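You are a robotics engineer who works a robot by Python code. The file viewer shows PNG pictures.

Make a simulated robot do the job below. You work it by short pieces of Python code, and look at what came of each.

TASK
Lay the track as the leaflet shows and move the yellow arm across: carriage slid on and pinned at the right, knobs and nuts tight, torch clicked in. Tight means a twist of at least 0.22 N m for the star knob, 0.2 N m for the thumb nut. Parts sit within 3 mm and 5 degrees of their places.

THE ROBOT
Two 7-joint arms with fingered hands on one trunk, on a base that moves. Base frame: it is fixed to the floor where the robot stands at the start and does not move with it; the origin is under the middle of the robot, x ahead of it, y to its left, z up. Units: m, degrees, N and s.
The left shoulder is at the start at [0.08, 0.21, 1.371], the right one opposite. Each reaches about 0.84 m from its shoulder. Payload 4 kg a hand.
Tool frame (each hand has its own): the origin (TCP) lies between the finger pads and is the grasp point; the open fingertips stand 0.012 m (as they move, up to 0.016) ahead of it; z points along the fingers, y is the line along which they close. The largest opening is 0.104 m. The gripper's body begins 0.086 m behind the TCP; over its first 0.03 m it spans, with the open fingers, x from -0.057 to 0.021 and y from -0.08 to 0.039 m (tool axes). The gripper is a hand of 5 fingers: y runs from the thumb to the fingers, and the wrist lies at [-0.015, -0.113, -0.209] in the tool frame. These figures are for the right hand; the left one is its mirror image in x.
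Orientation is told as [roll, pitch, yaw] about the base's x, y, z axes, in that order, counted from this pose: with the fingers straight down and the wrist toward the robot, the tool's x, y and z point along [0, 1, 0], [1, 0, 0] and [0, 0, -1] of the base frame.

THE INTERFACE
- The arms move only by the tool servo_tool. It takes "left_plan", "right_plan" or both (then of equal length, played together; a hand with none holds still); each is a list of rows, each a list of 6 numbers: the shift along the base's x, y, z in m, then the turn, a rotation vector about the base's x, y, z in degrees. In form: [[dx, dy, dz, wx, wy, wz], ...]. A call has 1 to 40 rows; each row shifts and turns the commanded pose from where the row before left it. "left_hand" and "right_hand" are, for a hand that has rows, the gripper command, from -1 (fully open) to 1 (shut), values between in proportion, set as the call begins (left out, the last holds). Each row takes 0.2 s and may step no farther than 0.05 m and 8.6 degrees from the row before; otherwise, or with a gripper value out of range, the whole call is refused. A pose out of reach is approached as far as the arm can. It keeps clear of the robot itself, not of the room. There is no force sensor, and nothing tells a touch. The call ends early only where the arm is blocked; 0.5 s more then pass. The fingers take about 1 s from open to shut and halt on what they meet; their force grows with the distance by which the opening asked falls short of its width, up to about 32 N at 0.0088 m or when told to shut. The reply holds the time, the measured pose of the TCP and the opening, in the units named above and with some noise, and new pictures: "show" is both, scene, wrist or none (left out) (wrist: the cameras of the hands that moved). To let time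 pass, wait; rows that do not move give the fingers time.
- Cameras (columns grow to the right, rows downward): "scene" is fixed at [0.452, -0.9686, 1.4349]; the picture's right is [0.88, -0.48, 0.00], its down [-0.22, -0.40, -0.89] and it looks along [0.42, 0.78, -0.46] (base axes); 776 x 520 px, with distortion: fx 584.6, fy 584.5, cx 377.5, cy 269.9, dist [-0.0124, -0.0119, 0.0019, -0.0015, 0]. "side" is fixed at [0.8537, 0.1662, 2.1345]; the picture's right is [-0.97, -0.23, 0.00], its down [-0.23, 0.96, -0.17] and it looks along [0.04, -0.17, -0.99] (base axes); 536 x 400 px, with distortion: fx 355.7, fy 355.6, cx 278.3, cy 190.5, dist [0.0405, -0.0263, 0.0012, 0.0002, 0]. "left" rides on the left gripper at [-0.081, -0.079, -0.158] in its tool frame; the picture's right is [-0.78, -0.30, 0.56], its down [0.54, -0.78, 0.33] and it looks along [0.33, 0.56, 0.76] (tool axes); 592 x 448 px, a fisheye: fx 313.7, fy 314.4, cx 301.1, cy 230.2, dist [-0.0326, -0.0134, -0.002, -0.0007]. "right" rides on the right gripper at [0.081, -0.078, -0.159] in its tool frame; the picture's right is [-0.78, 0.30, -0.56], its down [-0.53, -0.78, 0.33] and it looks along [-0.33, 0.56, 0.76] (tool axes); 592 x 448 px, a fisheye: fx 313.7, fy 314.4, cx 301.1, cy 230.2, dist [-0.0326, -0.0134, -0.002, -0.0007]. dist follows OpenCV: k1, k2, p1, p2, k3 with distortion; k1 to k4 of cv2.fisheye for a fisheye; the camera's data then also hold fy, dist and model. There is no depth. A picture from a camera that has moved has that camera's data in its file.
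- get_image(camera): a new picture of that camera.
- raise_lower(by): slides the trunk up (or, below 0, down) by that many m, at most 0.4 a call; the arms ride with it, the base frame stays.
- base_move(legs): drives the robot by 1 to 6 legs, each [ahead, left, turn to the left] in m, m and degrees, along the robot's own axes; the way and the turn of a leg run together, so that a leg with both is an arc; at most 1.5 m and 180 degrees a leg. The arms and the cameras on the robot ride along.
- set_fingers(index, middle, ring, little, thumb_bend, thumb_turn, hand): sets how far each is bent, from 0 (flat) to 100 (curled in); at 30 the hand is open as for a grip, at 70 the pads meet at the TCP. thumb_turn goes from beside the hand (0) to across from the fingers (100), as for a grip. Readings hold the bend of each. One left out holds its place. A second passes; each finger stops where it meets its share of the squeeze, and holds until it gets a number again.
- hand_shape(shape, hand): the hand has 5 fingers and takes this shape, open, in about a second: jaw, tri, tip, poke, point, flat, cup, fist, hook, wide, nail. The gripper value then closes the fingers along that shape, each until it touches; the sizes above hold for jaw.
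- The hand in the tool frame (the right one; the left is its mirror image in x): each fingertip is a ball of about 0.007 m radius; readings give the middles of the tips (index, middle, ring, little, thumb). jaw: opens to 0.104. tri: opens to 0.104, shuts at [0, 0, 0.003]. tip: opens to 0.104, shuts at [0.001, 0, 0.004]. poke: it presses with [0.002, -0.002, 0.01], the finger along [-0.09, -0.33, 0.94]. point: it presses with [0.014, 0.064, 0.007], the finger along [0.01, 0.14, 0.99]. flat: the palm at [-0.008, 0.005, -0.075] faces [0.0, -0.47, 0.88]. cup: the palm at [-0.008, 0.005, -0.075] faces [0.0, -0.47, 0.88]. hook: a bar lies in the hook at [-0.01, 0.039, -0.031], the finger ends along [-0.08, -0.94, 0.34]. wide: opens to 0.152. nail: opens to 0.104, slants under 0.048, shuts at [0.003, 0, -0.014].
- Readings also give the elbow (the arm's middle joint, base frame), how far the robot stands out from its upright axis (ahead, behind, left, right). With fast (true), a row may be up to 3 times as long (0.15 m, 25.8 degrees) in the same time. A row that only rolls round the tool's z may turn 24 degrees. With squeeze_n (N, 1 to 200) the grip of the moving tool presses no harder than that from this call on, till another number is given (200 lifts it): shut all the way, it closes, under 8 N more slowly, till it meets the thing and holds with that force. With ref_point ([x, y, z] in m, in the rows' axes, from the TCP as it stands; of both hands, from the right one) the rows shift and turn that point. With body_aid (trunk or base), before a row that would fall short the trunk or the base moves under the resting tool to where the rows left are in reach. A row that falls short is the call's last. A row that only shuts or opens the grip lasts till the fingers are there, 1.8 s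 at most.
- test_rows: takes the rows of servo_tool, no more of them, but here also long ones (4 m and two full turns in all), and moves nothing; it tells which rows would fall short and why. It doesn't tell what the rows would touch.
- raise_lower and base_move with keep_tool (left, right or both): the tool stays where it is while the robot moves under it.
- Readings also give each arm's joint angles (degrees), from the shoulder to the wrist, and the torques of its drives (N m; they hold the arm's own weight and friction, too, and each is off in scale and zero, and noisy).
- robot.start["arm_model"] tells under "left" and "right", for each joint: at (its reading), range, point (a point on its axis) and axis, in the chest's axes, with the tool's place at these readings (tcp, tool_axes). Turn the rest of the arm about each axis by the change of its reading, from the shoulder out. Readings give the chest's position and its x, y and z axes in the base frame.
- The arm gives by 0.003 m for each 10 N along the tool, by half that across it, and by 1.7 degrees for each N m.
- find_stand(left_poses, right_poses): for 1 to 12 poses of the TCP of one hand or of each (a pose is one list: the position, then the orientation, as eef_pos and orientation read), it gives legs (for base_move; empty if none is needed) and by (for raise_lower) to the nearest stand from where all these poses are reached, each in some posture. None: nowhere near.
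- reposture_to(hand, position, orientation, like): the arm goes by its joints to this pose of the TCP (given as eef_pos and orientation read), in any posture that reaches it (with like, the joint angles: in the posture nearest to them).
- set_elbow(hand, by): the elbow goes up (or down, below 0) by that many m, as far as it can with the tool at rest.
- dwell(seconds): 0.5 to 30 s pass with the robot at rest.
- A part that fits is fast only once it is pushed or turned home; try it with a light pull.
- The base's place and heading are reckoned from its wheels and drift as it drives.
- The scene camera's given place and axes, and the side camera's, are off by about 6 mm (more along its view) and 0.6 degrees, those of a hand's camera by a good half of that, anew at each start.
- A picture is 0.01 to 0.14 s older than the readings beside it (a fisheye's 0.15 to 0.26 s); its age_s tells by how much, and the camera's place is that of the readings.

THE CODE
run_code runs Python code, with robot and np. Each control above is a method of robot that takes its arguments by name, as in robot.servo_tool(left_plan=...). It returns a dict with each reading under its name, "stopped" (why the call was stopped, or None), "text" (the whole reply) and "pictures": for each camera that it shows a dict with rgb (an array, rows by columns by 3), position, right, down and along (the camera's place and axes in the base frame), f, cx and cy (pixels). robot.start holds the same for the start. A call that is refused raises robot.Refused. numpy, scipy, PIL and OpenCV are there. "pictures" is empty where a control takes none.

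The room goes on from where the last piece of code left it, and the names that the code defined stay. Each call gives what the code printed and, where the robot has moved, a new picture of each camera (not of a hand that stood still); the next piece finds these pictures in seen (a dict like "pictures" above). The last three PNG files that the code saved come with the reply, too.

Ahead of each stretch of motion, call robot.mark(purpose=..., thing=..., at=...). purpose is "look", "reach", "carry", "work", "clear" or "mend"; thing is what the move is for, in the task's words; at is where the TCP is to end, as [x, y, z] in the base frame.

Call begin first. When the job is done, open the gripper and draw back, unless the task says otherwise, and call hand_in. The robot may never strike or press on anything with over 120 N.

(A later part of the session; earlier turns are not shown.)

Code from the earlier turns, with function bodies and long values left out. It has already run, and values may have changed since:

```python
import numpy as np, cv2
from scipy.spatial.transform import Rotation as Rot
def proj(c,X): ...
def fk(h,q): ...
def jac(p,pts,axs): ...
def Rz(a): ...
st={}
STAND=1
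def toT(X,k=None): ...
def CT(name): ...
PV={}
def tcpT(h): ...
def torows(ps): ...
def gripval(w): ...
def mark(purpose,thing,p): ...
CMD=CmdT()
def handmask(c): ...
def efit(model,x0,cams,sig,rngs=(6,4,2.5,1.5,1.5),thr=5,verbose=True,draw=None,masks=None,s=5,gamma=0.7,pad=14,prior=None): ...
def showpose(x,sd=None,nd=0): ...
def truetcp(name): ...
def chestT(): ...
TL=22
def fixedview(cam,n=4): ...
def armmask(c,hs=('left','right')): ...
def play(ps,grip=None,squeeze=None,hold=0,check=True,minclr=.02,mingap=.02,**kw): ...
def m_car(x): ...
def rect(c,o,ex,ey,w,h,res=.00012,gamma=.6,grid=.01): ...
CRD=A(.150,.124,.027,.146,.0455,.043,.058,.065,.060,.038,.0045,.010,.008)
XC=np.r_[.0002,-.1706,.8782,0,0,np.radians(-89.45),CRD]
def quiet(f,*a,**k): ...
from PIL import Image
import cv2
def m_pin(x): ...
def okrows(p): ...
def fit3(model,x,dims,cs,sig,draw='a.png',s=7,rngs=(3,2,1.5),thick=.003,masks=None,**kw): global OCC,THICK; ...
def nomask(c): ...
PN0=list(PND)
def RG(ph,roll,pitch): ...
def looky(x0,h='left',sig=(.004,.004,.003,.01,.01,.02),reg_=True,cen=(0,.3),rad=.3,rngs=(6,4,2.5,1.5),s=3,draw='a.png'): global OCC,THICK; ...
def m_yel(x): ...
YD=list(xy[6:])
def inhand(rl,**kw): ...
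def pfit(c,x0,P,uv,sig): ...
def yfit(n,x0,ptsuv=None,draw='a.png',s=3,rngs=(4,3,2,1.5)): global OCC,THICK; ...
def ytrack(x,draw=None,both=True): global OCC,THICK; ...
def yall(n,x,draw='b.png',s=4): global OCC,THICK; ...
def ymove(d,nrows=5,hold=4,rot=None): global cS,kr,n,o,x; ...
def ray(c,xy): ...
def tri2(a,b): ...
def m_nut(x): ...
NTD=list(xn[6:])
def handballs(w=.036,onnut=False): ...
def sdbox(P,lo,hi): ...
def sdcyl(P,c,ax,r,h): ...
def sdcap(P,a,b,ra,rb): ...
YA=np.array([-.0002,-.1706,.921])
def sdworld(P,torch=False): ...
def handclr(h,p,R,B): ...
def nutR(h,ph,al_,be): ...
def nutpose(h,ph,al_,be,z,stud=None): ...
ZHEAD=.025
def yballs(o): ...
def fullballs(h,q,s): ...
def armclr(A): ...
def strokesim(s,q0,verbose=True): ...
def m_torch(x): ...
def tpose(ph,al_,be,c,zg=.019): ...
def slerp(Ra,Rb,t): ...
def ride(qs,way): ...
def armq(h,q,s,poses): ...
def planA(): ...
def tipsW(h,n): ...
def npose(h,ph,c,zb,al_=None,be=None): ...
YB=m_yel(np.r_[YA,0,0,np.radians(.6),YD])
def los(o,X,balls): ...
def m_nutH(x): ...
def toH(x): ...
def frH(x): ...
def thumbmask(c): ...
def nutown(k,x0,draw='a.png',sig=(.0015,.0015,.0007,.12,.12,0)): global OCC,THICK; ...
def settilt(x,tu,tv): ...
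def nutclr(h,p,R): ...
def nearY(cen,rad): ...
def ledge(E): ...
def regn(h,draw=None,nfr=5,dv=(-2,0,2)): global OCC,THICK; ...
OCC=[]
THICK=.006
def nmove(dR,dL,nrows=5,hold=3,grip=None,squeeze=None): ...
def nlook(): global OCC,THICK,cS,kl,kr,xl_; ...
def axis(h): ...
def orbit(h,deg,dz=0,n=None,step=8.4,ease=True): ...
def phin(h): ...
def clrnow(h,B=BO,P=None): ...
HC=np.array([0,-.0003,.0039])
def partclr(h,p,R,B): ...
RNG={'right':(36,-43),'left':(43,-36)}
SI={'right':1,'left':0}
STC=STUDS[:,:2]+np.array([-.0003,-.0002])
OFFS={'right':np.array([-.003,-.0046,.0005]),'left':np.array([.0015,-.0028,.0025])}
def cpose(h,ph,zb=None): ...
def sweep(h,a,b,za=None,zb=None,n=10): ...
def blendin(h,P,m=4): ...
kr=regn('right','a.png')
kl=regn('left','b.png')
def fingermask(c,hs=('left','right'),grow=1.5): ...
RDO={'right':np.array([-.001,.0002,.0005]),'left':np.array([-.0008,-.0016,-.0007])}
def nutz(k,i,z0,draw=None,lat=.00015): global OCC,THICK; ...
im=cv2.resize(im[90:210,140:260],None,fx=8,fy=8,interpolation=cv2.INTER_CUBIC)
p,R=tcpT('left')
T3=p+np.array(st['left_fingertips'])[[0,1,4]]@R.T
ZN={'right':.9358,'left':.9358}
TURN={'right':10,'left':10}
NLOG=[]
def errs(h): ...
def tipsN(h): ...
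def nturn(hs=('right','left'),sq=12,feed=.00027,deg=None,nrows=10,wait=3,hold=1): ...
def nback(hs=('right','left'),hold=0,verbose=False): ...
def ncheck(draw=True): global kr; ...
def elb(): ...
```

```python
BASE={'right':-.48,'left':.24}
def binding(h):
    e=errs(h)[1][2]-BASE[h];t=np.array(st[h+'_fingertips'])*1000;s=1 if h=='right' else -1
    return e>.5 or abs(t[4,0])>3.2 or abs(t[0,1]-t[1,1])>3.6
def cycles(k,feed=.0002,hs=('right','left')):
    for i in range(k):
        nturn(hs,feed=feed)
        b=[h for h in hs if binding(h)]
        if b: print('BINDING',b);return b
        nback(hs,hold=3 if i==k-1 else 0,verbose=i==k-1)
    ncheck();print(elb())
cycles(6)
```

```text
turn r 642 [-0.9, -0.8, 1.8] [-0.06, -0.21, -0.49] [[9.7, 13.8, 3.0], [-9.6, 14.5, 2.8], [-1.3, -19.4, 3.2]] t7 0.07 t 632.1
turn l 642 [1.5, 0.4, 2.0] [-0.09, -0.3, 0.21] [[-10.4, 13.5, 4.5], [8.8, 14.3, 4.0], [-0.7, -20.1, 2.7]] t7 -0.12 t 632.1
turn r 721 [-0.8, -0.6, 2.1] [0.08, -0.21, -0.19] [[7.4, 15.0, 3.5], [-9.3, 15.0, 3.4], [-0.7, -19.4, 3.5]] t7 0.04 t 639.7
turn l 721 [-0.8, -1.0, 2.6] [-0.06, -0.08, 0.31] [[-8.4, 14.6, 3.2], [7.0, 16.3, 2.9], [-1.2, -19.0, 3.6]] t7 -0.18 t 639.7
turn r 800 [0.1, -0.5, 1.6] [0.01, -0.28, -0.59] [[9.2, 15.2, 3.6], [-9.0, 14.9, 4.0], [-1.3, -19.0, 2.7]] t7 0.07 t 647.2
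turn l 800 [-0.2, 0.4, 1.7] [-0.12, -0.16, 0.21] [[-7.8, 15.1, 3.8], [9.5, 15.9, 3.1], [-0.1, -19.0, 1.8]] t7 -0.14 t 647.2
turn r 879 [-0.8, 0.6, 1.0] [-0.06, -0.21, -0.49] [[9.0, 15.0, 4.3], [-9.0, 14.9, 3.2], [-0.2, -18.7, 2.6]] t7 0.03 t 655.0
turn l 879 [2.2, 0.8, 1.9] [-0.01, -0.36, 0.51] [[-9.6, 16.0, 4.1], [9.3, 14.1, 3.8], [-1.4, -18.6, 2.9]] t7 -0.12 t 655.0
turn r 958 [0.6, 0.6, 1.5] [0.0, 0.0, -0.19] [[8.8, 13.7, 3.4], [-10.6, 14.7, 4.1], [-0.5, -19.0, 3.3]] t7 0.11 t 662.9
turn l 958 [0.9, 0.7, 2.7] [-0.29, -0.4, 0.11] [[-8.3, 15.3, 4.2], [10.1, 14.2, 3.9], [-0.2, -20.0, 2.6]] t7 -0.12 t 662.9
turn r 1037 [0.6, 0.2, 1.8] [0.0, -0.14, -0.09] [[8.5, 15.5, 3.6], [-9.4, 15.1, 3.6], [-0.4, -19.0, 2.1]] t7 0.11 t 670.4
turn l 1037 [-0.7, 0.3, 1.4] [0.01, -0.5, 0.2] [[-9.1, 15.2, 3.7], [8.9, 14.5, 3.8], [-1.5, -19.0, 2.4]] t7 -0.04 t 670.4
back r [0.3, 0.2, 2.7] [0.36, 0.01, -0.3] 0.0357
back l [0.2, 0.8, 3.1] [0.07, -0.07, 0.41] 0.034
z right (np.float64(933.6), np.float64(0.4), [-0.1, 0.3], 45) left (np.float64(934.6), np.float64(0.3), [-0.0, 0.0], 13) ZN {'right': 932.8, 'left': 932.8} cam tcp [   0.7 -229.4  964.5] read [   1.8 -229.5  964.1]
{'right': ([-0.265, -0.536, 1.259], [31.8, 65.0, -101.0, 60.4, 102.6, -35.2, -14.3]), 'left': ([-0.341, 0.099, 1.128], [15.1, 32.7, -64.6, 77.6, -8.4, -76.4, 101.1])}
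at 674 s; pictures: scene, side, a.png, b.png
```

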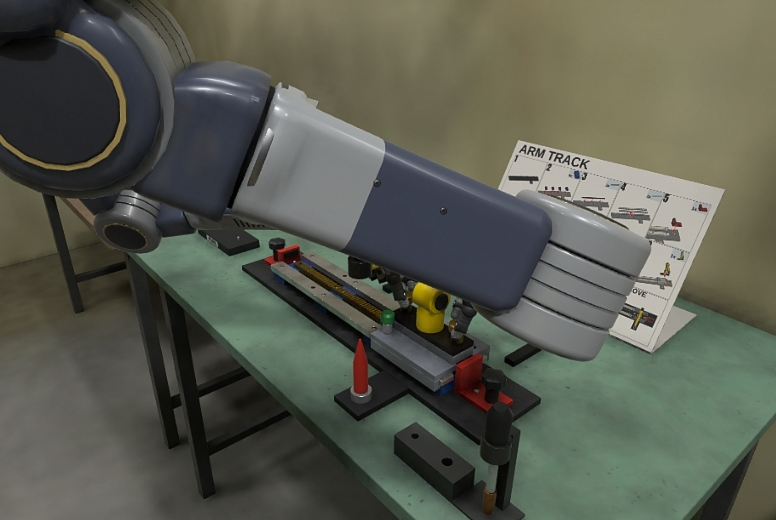

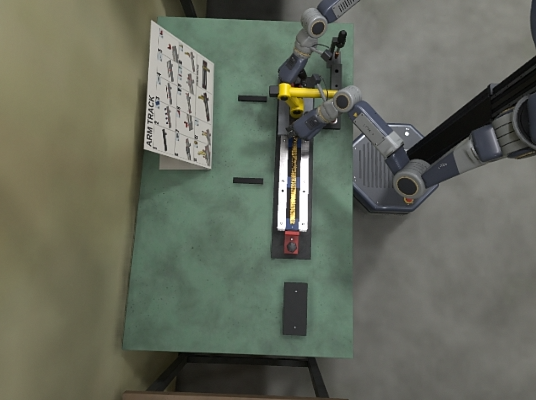

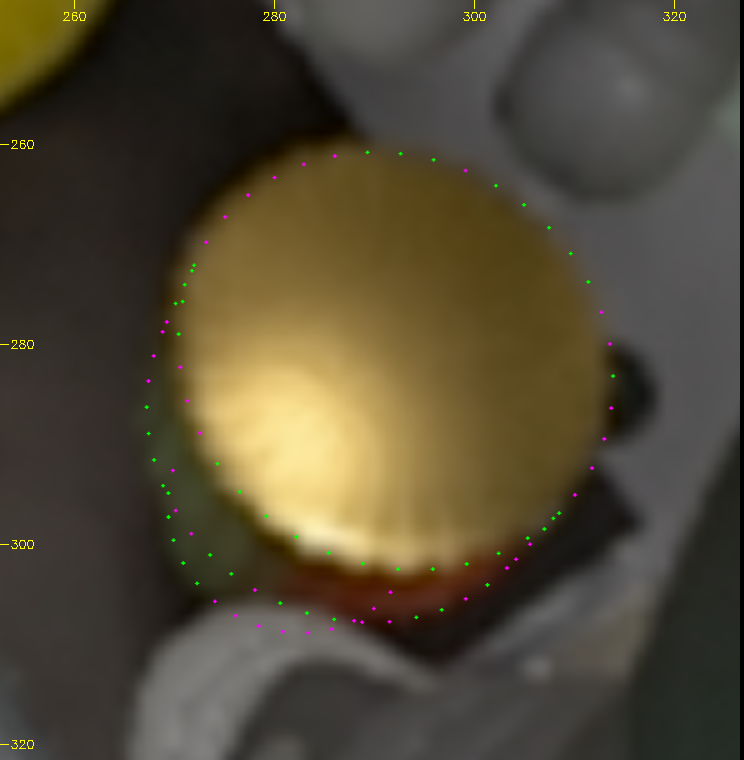

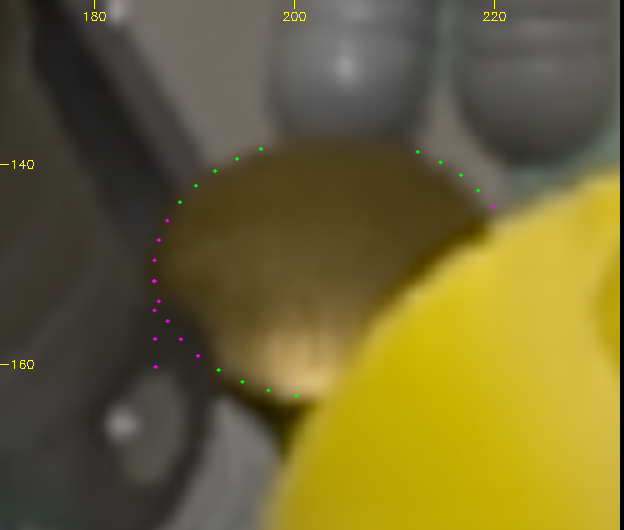

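```python
cS=fixedview('scene',12);ims=[]
for i in (1,0):
    P=np.r_[STC[i],.931];r=P-cS['position'];e=np.cross(r,[0,0,1.]);e/=np.linalg.norm(e);ims.append(rect(cS,P,e,np.array([0,0,1.]),(-.025,.025),(-.018,.045),res=.0001,gamma=.5))
Image.fromarray(np.hstack(ims)).save('c.png')
def retrim(target):
    for h in target:
        e=np.array(errs(h)[0])/1000;OFFS[h][2]+=e[2]-.0003;ZN[h]=target[h]
retrim({'right':.9332,'left':.9340})
print(np.round(np.array(torows(sweep('right',36,-43,.933,.9328)))[:3],5))
cycles(4,feed=0)
```

```text
[[-0.0001 -0.0001 -0.      0.     -0.     -5.883 ]
 [-0.0001 -0.0002 -0.     -0.     -0.     -8.4043]
 [-0.0001 -0.0001 -0.     -0.      0.     -8.4043]]
turn r 1116 [-0.6, 0.8, 1.5] [0.01, -0.42, -0.1] [[8.7, 14.9, 4.0], [-9.0, 14.6, 3.4], [-1.0, -18.4, 3.1]] t7 -0.04 t 678.5
turn l 1116 [-1.0, 0.2, 1.3] [-0.07, -0.44, 0.11] [[-9.2, 15.6, 4.6], [8.9, 14.5, 2.4], [0.1, -18.6, 3.0]] t7 -0.21 t 678.5
turn r 1195 [0.7, -0.0, -0.5] [0.08, -0.35, -0.6] [[8.9, 14.6, 4.1], [-9.2, 14.8, 3.9], [-1.2, -18.7, 3.3]] t7 0.16 t 685.7
turn l 1195 [1.6, 0.8, 0.1] [0.15, -0.48, 0.2] [[-8.3, 16.1, 4.3], [8.9, 15.7, 3.1], [-1.1, -19.5, 2.6]] t7 -0.13 t 685.7
turn r 1274 [-0.1, 0.1, -0.6] [0.08, -0.21, -0.59] [[9.6, 14.7, 5.3], [-7.9, 15.1, 3.2], [-0.8, -18.8, 2.4]] t7 0.16 t 693.0
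turn l 1274 [0.1, 0.4, -1.3] [-0.32, -0.27, 0.11] [[-9.1, 15.1, 4.4], [10.5, 14.7, 3.7], [0.5, -19.4, 3.0]] t7 -0.21 t 693.0
turn r 1353 [-0.8, 0.0, -0.2] [0.07, -0.07, -0.29] [[8.9, 15.3, 3.4], [-9.4, 15.2, 4.0], [-0.3, -19.1, 3.5]] t7 0.04 t 701.1
turn l 1353 [-1.0, 0.7, -0.6] [-0.07, -0.44, 0.61] [[-8.4, 16.6, 3.9], [8.9, 15.9, 3.9], [-1.3, -19.2, 3.0]] t7 -0.17 t 701.1
back r [-0.4, 0.2, -1.1] [-0.06, 0.08, -0.19] 0.0358
back l [-0.2, 0.6, 0.1] [-0.08, -0.21, 0.51] 0.0333
z right (np.float64(933.0), np.float64(0.5), [-0.1, 0.3], 43) left (np.float64(933.6), np.float64(0.3), [-0.0, 0.0], 13) ZN {'right': 933.2, 'left': 934.0} cam tcp [  -0.1 -229.1  962. ] read [   1.2 -229.5  960.8]
{'right': ([-0.264, -0.537, 1.26], [31.5, 65.4, -101.8, 60.2, 103.4, -34.7, -14.4]), 'left': ([-0.325, 0.113, 1.137], [17.7, 36.5, -71.9, 77.6, -4.2, -76.8, 105.4])}
at 705 s; pictures: scene, side, c.png, a.png, b.png
```

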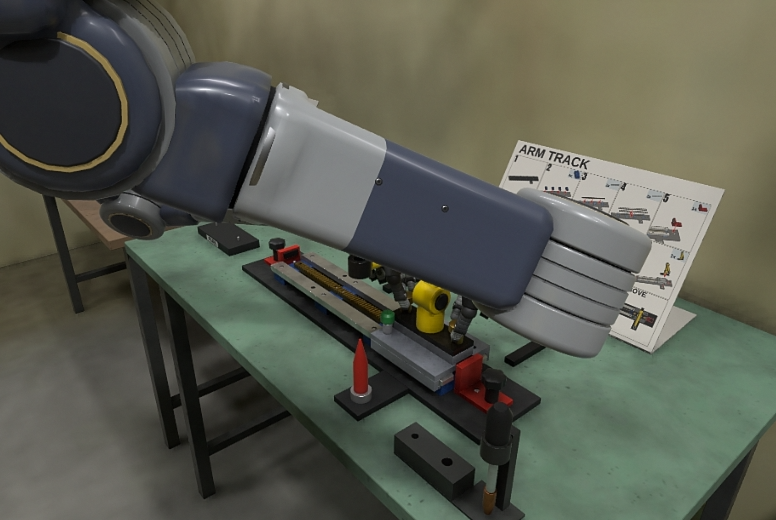

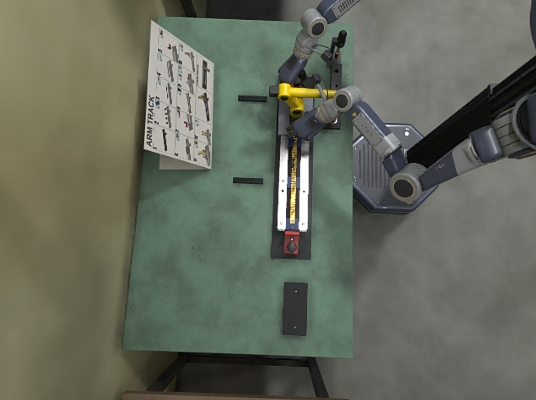

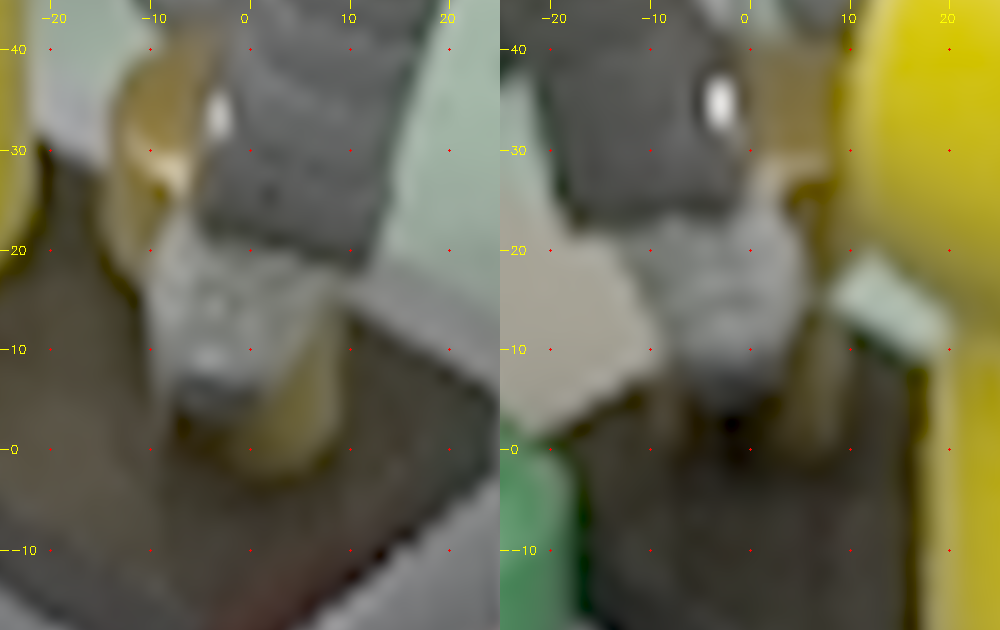

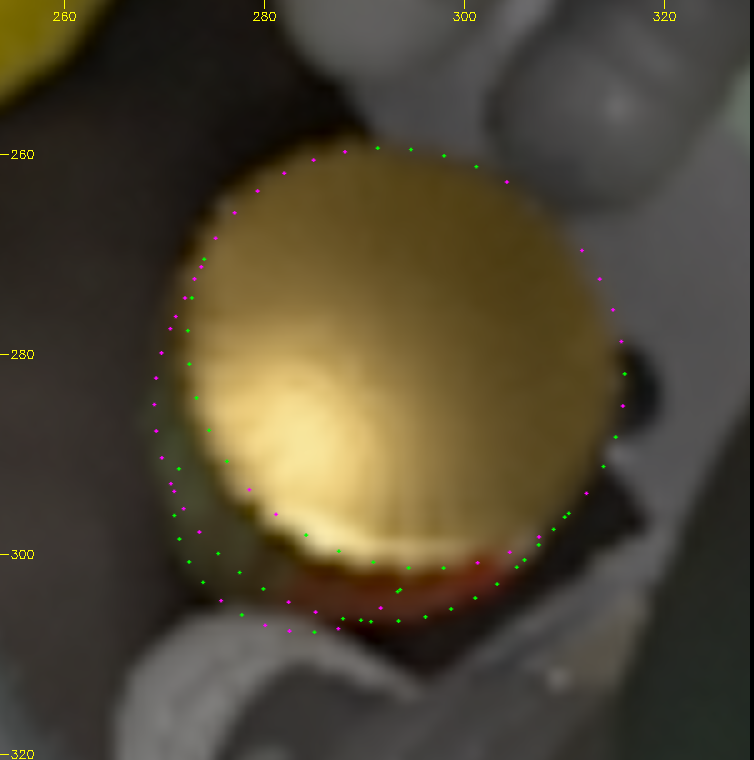

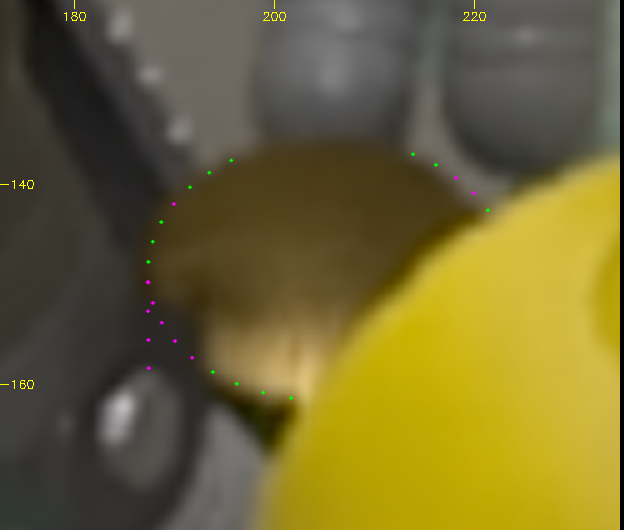

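```python
ZN['left']=.9328;ZN['right']=.9327;BASE={'right':-.40,'left':.27}
cycles(5,feed=0)
```

```text
turn r 1432 [0.4, 0.0, 0.6] [0.0, 0.0, -0.39] [[9.2, 15.0, 3.4], [-8.9, 15.5, 4.2], [-0.2, -18.3, 2.8]] t7 0.0 t 709.4
turn l 1432 [-0.0, 1.9, 0.2] [0.07, -0.42, 0.5] [[-9.2, 16.1, 3.2], [8.4, 16.1, 3.7], [-1.3, -18.2, 3.5]] t7 -0.2 t 709.4
turn r 1511 [0.3, -1.2, -0.3] [-0.35, -0.08, -0.29] [[6.9, 15.6, 4.0], [-9.8, 13.5, 4.1], [0.8, -20.2, 3.2]] t7 0.05 t 717.6
turn l 1511 [-0.9, 0.6, -0.4] [-0.0, 0.0, 0.41] [[-9.5, 17.1, 3.7], [9.0, 16.5, 3.8], [-1.0, -20.1, 3.4]] t7 -0.08 t 717.6
turn r 1590 [1.0, 0.9, 0.9] [-0.2, -0.22, 0.01] [[9.0, 14.7, 4.6], [-9.0, 14.2, 3.9], [-1.8, -20.3, 2.3]] t7 0.05 t 726.8
turn l 1590 [0.6, -0.6, -1.5] [-0.0, 0.0, 0.41] [[-9.7, 14.8, 4.0], [9.0, 16.1, 2.7], [-0.9, -18.6, 3.1]] t7 -0.09 t 726.8
turn r 1669 [-2.7, -4.0, -0.2] [-0.27, -0.29, -0.79] [[7.9, 15.0, 4.9], [-9.3, 9.7, 1.9], [-3.1, -17.8, 2.3]] t7 0.3 t 734.7
turn l 1669 [-3.9, -4.2, -1.7] [-0.2, -0.1, 0.01] [[-7.9, 10.9, 3.1], [7.8, 18.2, 3.9], [-2.0, -13.8, 3.1]] t7 -0.47 t 734.7
BINDING ['right', 'left']
at 735 s; pictures: scene, right, left, side
```

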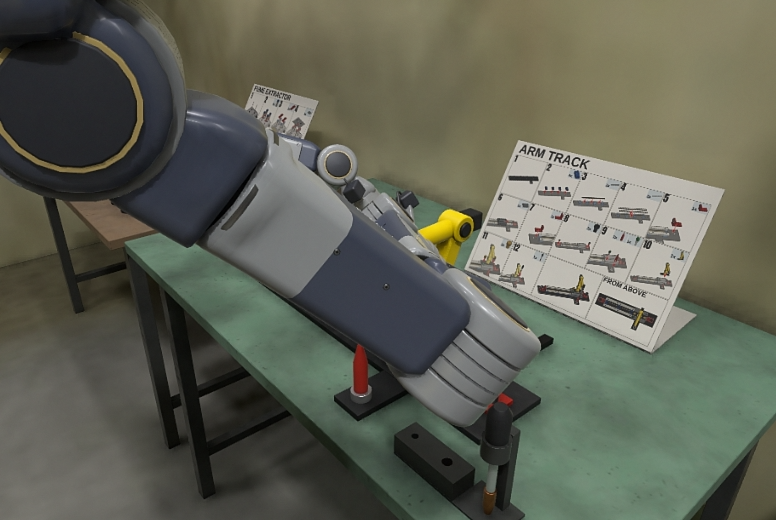

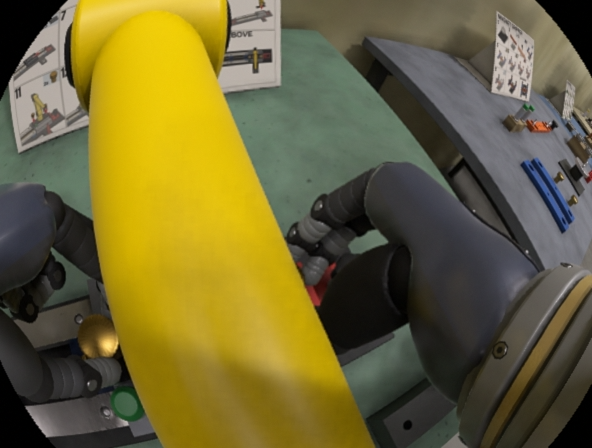

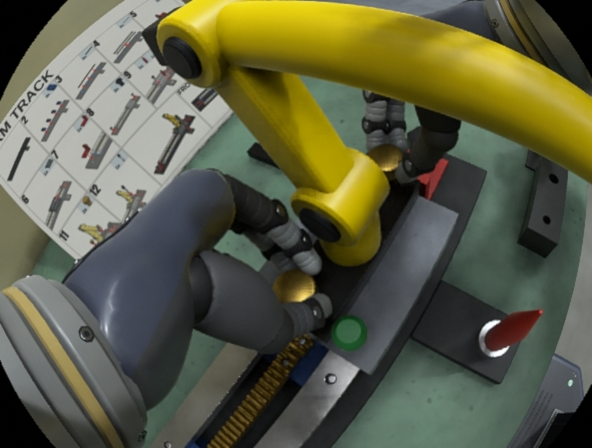

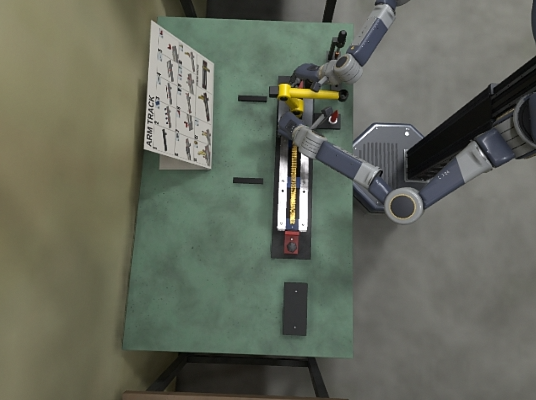

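```python
def twistax(h,l,l0s,sM=.1):
    q=np.array(l[h+'_joint angles']);p,R,pts,axs=fk(h,q);J=jac(p,pts,axs);dt=np.array(l[h+'_joint torques'])-np.mean([l0[h+'_joint torques'] for l0 in l0s],0)
    pc,Rc=chestT();sg=np.array([.6,.7,.4,.4,.12,.15,.06]);Jt=np.c_[J.T[:,:3]@Rc.T,J.T[:,3:]@Rc.T]
    A=np.vstack([Jt/sg[:,None],np.eye(6)[3:5]/sM]);b=np.r_[-dt/sg,0,0];w=np.linalg.lstsq(A,b,rcond=None)[0];C=np.linalg.inv(A.T@A)
    r=(toT(np.array(l[h+'_eef_pos']),STAND)+RDO[h])[:2]-STC[SI[h]];g=np.array([-r[1],r[0],0,0,0,1])
    print(h,'F',w[:3].round(1),'M',w[3:].round(2),'about stud',round(g@w,2),'+-',round(np.sqrt(g@C@g),2),'r',(r*1000).round(1),'res',(A@w-b).round(1));return g@w
prev=[e[2] for e in NLOG if e[0]=='turn'][-4:-1]
for h in ('right','left'):
    print([l[h+'_joint torques'] for l in prev],st[h+'_joint torques'],[l[h+'_joint angles'] for l in prev[-1:]],st[h+'_joint angles']);twistax(h,st,prev[-2:])
```

```text
[[-0.9, 12.15, 3.02, 2.96, -0.77, 0.35, 0.0], [-1.52, 12.79, 3.71, 3.93, -0.91, 0.68, 0.05], [-1.48, 11.03, 3.15, 4.12, -0.46, 0.35, 0.05]] [-1.84, 13.25, 4.25, 3.26, -1.22, 1.07, 0.3] [[22.2, 48.4, -90.2, 77.9, 7.8, -75.3, 117.2]] [22.1, 48.3, -90.0, 77.7, 7.9, -75.9, 117.4]
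right F [-5.5 -1.7  1.8] M [ 0.02 -0.    0.15] about stud 0.13 +- 0.11 r [-4.3 -5. ] res [-0.8  0.2  0.1 -0.3 -0.  -0.2 -0.   0.2 -0. ]
[[0.91, 12.51, 4.9, 1.58, 0.03, 1.14, -0.2], [0.6, 12.32, 5.08, 3.49, 0.34, 0.92, -0.08], [0.15, 13.34, 5.13, 3.2, 0.42, 0.81, -0.09]] [4.01, 16.76, 6.67, -1.09, -0.83, 1.94, -0.47] [[31.7, 57.8, -89.7, 60.2, 88.8, -41.1, -11.7]] [31.5, 60.0, -93.6, 60.6, 92.8, -38.8, -11.8]
left F [-7.3 -6.3  0.2] M [ 0.04 -0.04  0.18] about stud 0.16 +- 0.11 r [-3.6 -4.9] res [-0.6  0.   0.4 -1.9  1.3 -0.4 -0.4  0.4 -0.4]
at 735 s; pictures: none, as the robot has not moved
```

```python
ZN={'right':.9318,'left':.9322};TP={'right':12,'left':22}
ps={h:[CMD[h]]*3+blendin(h,sweep(h,phin(h),TP[h],n=8),4) for h in TP}
quiet(play,ps,grip={h:gripval(.036) for h in TP},squeeze=200,hold=3,check=False);FREE=dict(st)
for h in TP: print(h,errs(h),st[h+'_joint torques'])
kr=regn('right','c.png',dv=(-2,0,2));kl=regn('left',None,dv=(-2,0,2))
print(nutz(kr,1,.9318,'a.png'),nutz(kl,0,.932,'b.png'))
for h,k in (('right',kr),('left',kl)):
    p,R=truetcp(k);print(h,'head centre in hand',((R.T@(np.r_[STC[SI[h]],.931+ZHEAD]-p))*1000).round(1),((tipsW(h,k)-np.r_[STC[SI[h]],.931])*1000).round(1).tolist())
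```

```text
right ([0.5, -0.0, -1.6], [-0.02, 0.1, -0.39]) [-0.8, 13.41, 4.98, 1.28, -0.34, 0.76, 0.05]
left ([0.6, 1.3, 1.1], [0.26, -0.11, 0.61]) [0.0, 10.29, 4.07, 3.28, -0.6, 0.54, -0.15]
n 201 of 291 mad 0.08 inl 0.96
R271 [   1.9 -228.9  960.1] cmd [ 2.5  3.9 -3.7] [0.06 0.03 0.1 ] cam [ 0.  -0.3  0.1] [ 0.09  0.2  -0.22] read [-0.3 -1.1 -1.2] [ 0.04  0.13 -0.29]
n 116 of 153 mad 0.14 inl 0.91
L272 [  -0.7 -109.2  958.8] cmd [-1.3  0.6 -3. ] [-0.16  0.66 -0.6 ] cam [ 0.6 -2.   3.4] [ 0.11  0.6  -0.04] read [ 0.5 -0.8  3.2] [0.09 0.55 0.01]
(np.float64(931.5), np.float64(0.6), [0.0, 0.1], 23) (np.float64(931.7), np.float64(0.6), [0.0, -0.0], 18)
right head centre in hand [-1.  -1.3  4. ] [[23.7, 14.5, 27.7], [28.4, -2.1, 21.9], [-24.5, -5.0, 25.6]]
left head centre in hand [-2.1 -1.3  3.8] [[26.3, 5.3, 26.8], [21.2, 18.9, 21.0], [-23.1, -7.0, 24.9]]
at 738 s; pictures: scene, right, left, side, c.png, a.png, b.png
```

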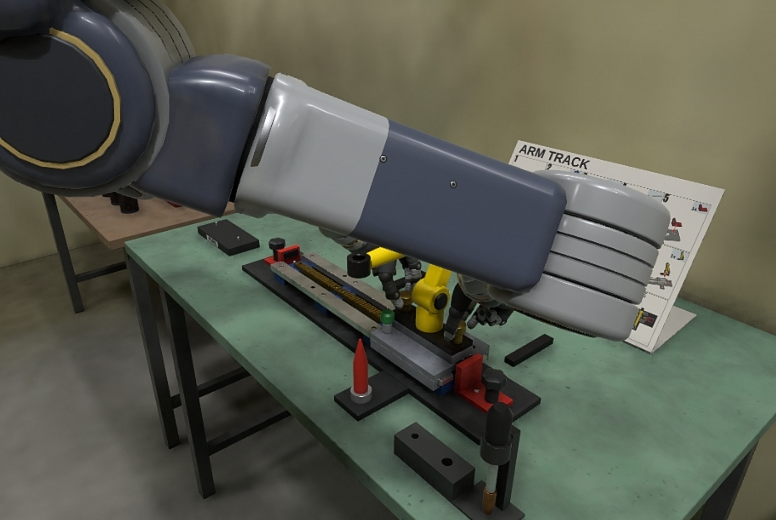

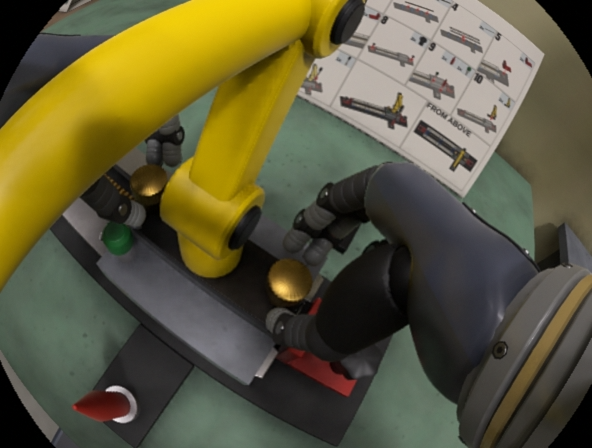

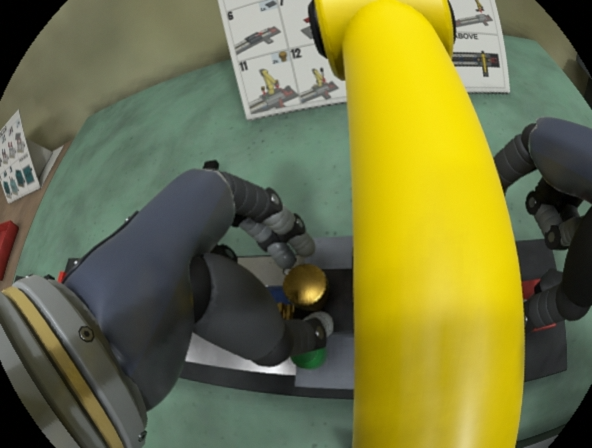

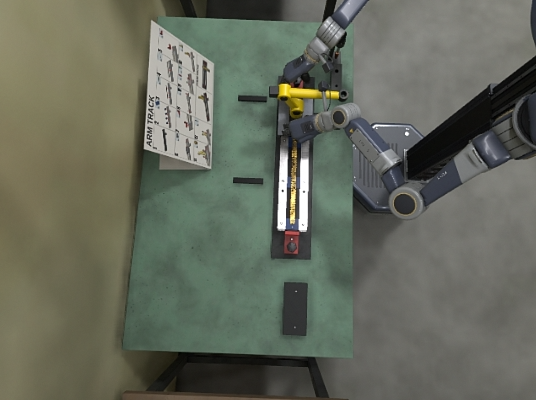

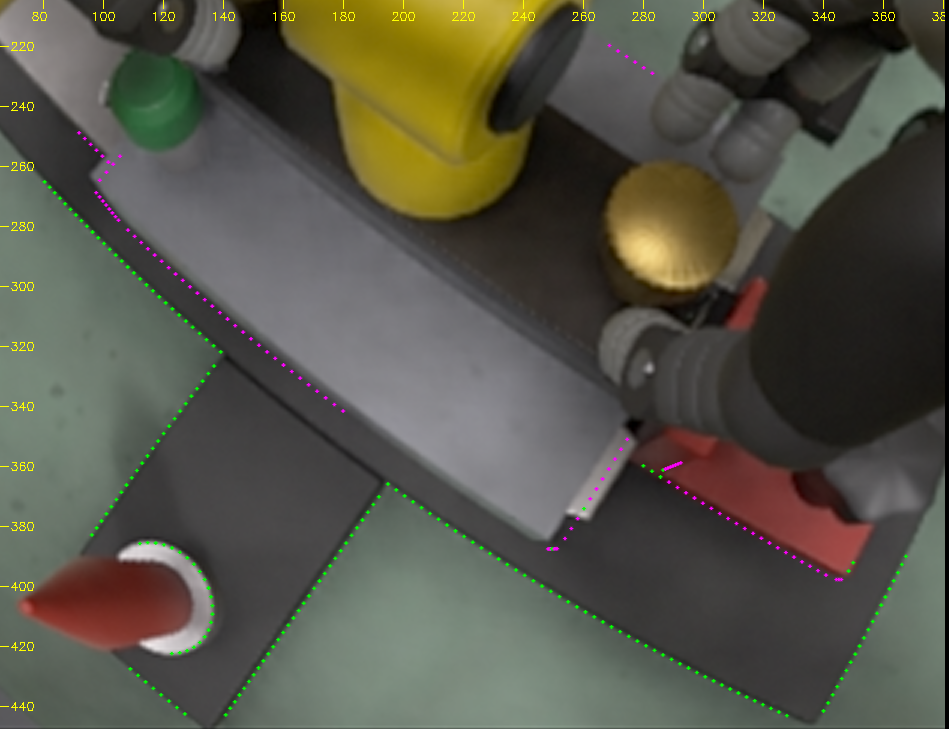

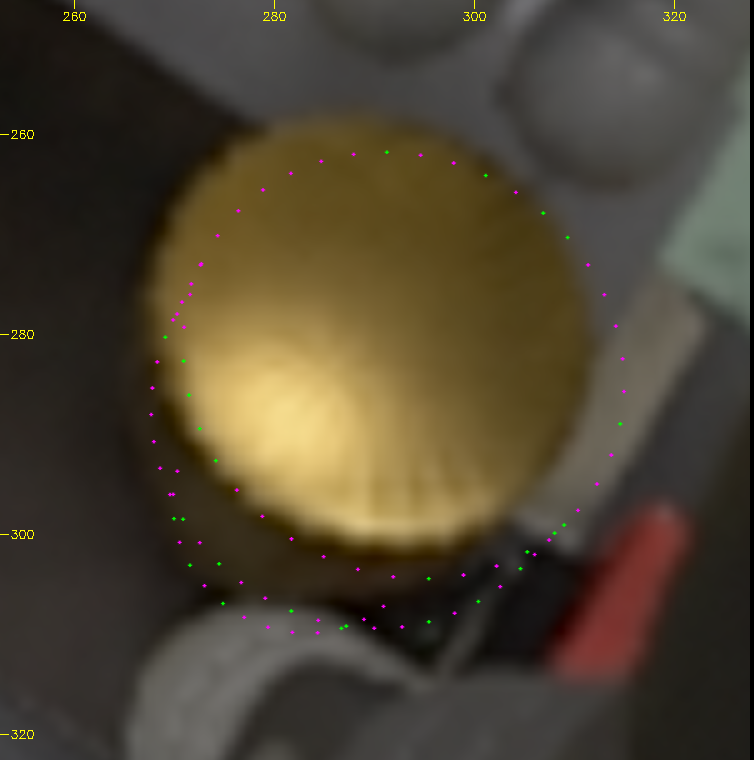

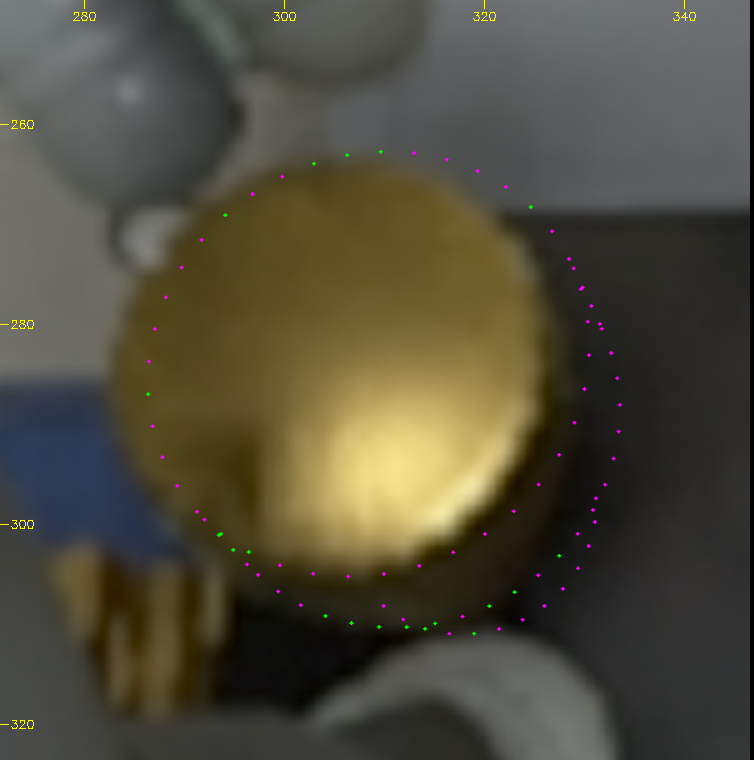

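```python
cS=fixedview('scene',10);print(np.round(XC,4),np.round(CRD,4))
THICK=.006;OCC=[]
xy_,sd=efit(m_yel,np.r_[YA+[0,.0015,0],0,0,.0105,YD],[CT(kr)],[.003,.003,.0005,.005,.005,.01]+[0]*17,rngs=(5,3,2,1.5),thr=3,masks=[handmask(CT(kr))],draw='a.png',s=3);showpose(xy_[:6],sd)
xy2,sd=efit(m_yel,np.r_[YA+[0,.0015,0],0,0,.0105,YD],[cS],[.003,.003,.0005,.005,.005,.01]+[0]*17,rngs=(3,2,1.5),thr=3,masks=[armmask(cS)],verbose=False);showpose(xy2[:6],sd)
OCC=[(YB[0],YB[1],YB[3]),(np.array([-.0383,-.1107,.9052]),np.eye(3),[np.array([-.012,.012,-.012,.012,0,.04])])]
xc,sd=efit(m_car,np.r_[XC[:6]+[0,.0015,0,0,0,0],CRD],[CT(kr),cS],[.003,.003,.0005,.003,.003,.01]+[0]*len(CRD),rngs=(4,3,2,1.5),thr=3,masks=[handmask(CT(kr)),armmask(cS)],draw='b.png',s=4);showpose(xc[:6],sd)
xp=fit3(m_pin,np.r_[-.0383,-.1097,.9052,0,0,0],PN0,[CT(kr),cS],[.002,.002,.001,.05,.05,0],masks=[nomask(CT(kr)),nomask(cS)],draw='c.png')
```

```text
[ 0.0002 -0.1706  0.8782  0.      0.     -1.5612  0.15    0.124   0.027   0.146   0.0455  0.043   0.058   0.065   0.06    0.038   0.0045  0.01    0.008 ] [0.15   0.124  0.027  0.146  0.0455 0.043  0.058  0.065  0.06   0.038  0.0045 0.01   0.008 ]
n 145 of 201 mad 0.17 inl 0.82
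pos [   0.73 -167.79  921.46] rpy [-0.25  0.19 -0.04] dims [] sd [0.09 0.11 0.22] [0.09 0.21 0.12]
pos [   2.21 -165.85  921.12] rpy [ 0.07  0.11 -0.  ] dims [] sd [0.54 0.55 0.47] [0.21 0.26 0.29]
n 311 of 515 mad 0.25 inl 0.73
pos [   1.33 -167.82  878.07] rpy [  0.18  -0.   -89.92] dims [] sd [0.08 0.1  0.17] [0.13 0.12 0.08]
n 246 of 270 mad 0.28 inl 0.74
pos [ -37.37 -109.01  905.73] rpy [-0.07  0.23  0.  ] dims [] sd [0.21 0.32 0.25] [0.51 0.4  0.  ]
at 738 s; pictures: a.png, b.png, c.png
```

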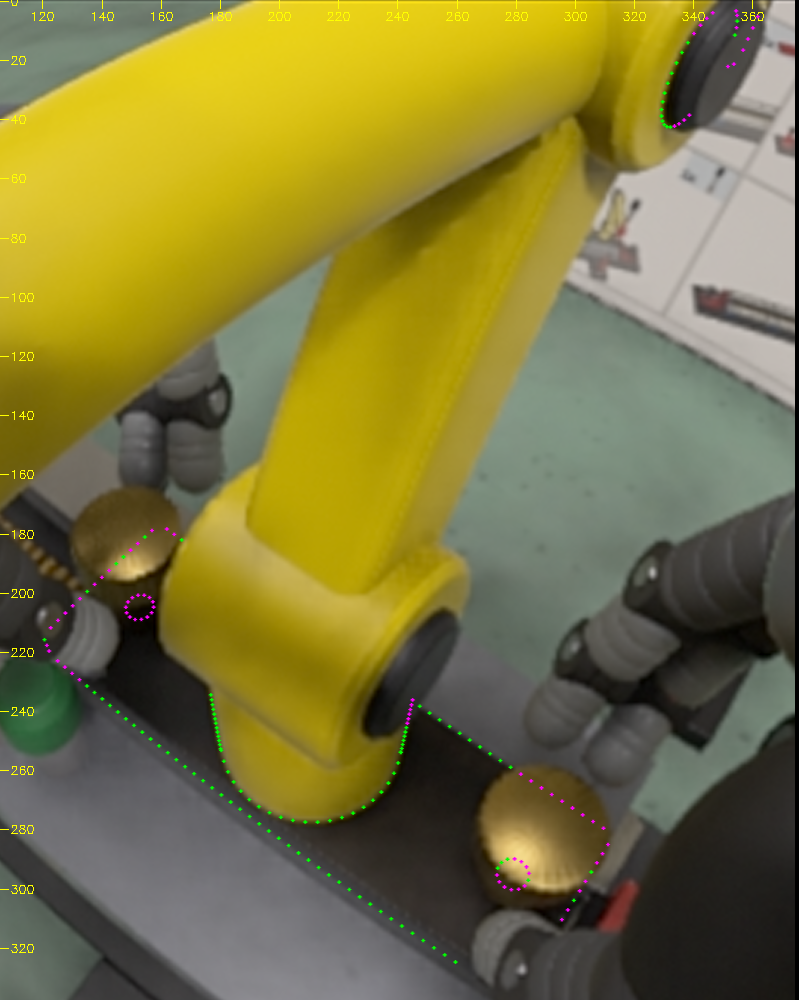

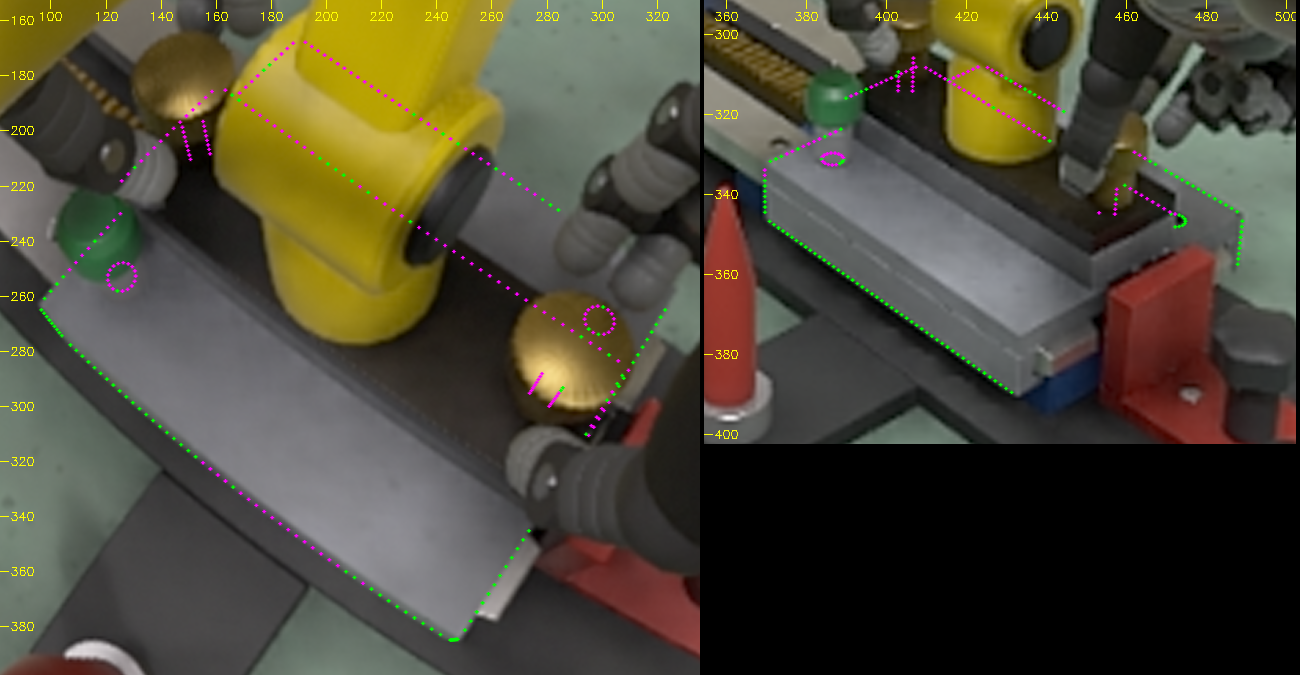

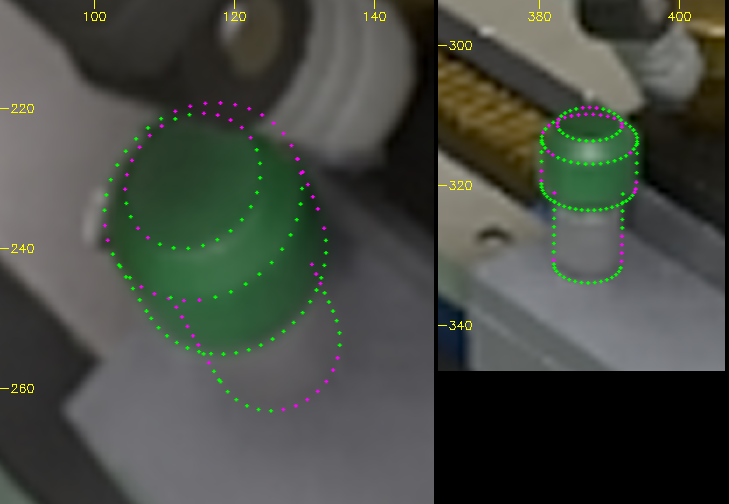

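```python
mark('work','thumb nuts',np.r_[STC[1],.960])
def ntight(deg,d=(0,0),sq=None,wait=0,nrows=5,hs=('right','left')):
    ps={}
    for h in hs:
        p,R=CMD[h];c=p+R@HC;P=[]
        for s in np.linspace(0,1,nrows+1):
            Q=Rz(np.radians(-deg*s));P.append((c+Q@(p-c)+np.r_[d,0]/1000*s,Q@R))
        ps[h]=[CMD[h]]*wait+P
    r=quiet(play,ps,grip={h:1 for h in hs} if sq else None,squeeze=sq,hold=2,check=False);assert r is not None
    TL.append(dict(st))
    for h in hs: print(h[0],round(phin(h)),*errs(h),tipsN(h),st[h+'_joint torques'])
TL=[]
STC=np.array([[.0008,-.1098],[.0008,-.2258]])
ntight(12,d=(-.4,-1.4),sq=27,wait=5)
for h in ('right','left'): twistax(h,st,[FREE])
```

```text
r 0 [-0.6, 2.2, -0.3] [0.1, 0.0, 0.11] [[8.4, 15.2, 4.3], [-7.8, 14.5, 3.2], [-1.4, -18.6, 2.3]] [0.62, 13.14, 4.56, 1.75, -0.54, 0.21, 0.16]
l 10 [0.5, 2.5, 0.3] [0.56, -0.3, 0.7] [[-9.0, 15.4, 3.7], [10.4, 13.3, 2.7], [-2.0, -18.5, 2.8]] [-1.37, 8.99, 3.84, 4.52, -0.06, 1.0, -0.05]
right F [ 2.9  2.8 -2.3] M [0.04 0.07 0.24] about stud 0.24 +- 0.11 r [-2.  -3.3] res [ 0.5 -1.1 -0.9  1.5 -2.  -0.2  0.7  0.4  0.7]
left F [ 1.7  2.7 -0.5] M [ 0.01 -0.01 -0.06] about stud -0.06 +- 0.11 r [-2.  -2.2] res [ 0.2 -0.3  0.5 -0.2  0.3  0.1 -0.1  0.1 -0.1]
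at 743 s; pictures: scene, right, left, side
```

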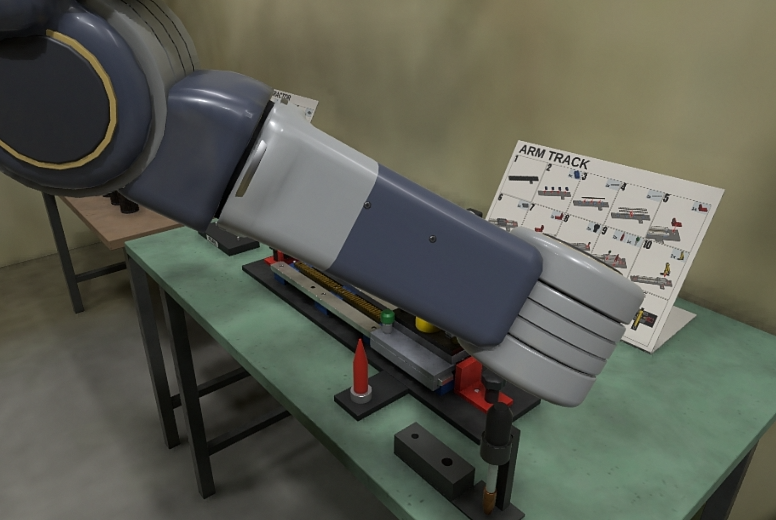

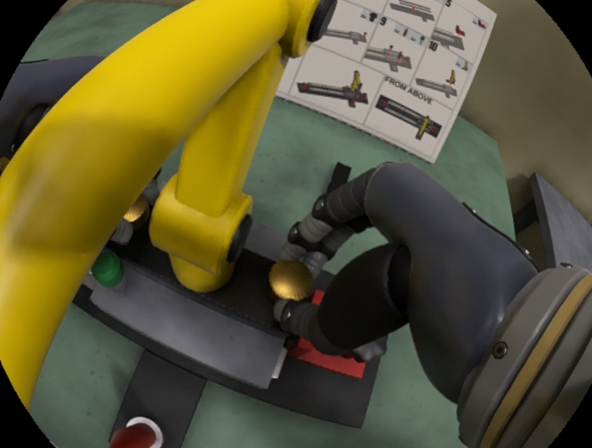

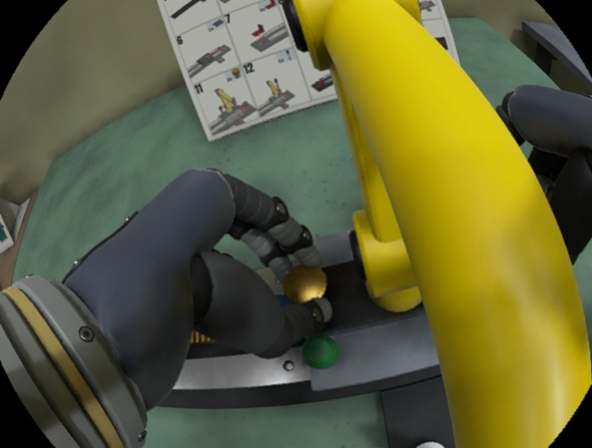

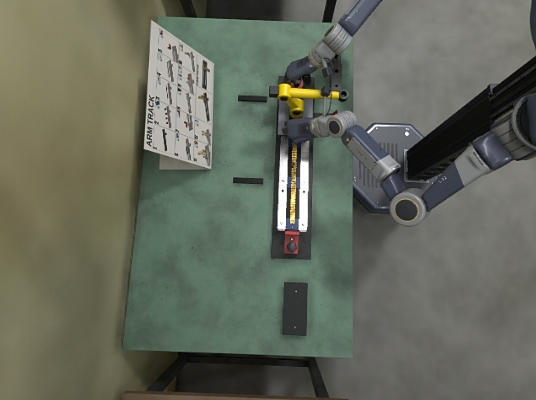

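```python
ntight(12,d=(-.2,-1.0))
for h in ('right','left'): twistax(h,st,[FREE])
```

```text
r -12 [-1.6, -1.1, -1.9] [-0.2, 0.04, -0.19] [[9.7, 14.7, 3.9], [-11.2, 10.3, 1.9], [-0.6, -17.9, 2.0]] [-0.92, 12.08, 5.43, 3.69, -0.88, 1.24, 0.37]
l -2 [2.5, 2.5, 0.1] [0.4, -0.21, 1.5] [[-8.9, 13.5, 3.6], [10.4, 13.3, 2.7], [-2.2, -18.0, 3.1]] [-2.13, 9.34, 4.05, 4.88, 0.27, 1.73, -0.17]
right F [ 0.7 -1.6 -4.2] M [0.07 0.14 0.28] about stud 0.29 +- 0.11 r [-3.5 -7.6] res [ 0.8 -3.1 -2.3  2.4 -3.6 -0.5  1.   0.7  1.4]
left F [0.3 5.2 0.1] M [ 0.09 -0.06  0.27] about stud 0.27 +- 0.11 r [ 0.1 -3.2] res [ 1.1  0.8  0.6 -1.6  2.2  0.9 -0.6  0.9 -0.6]
at 745 s; pictures: scene, right, left, side
```

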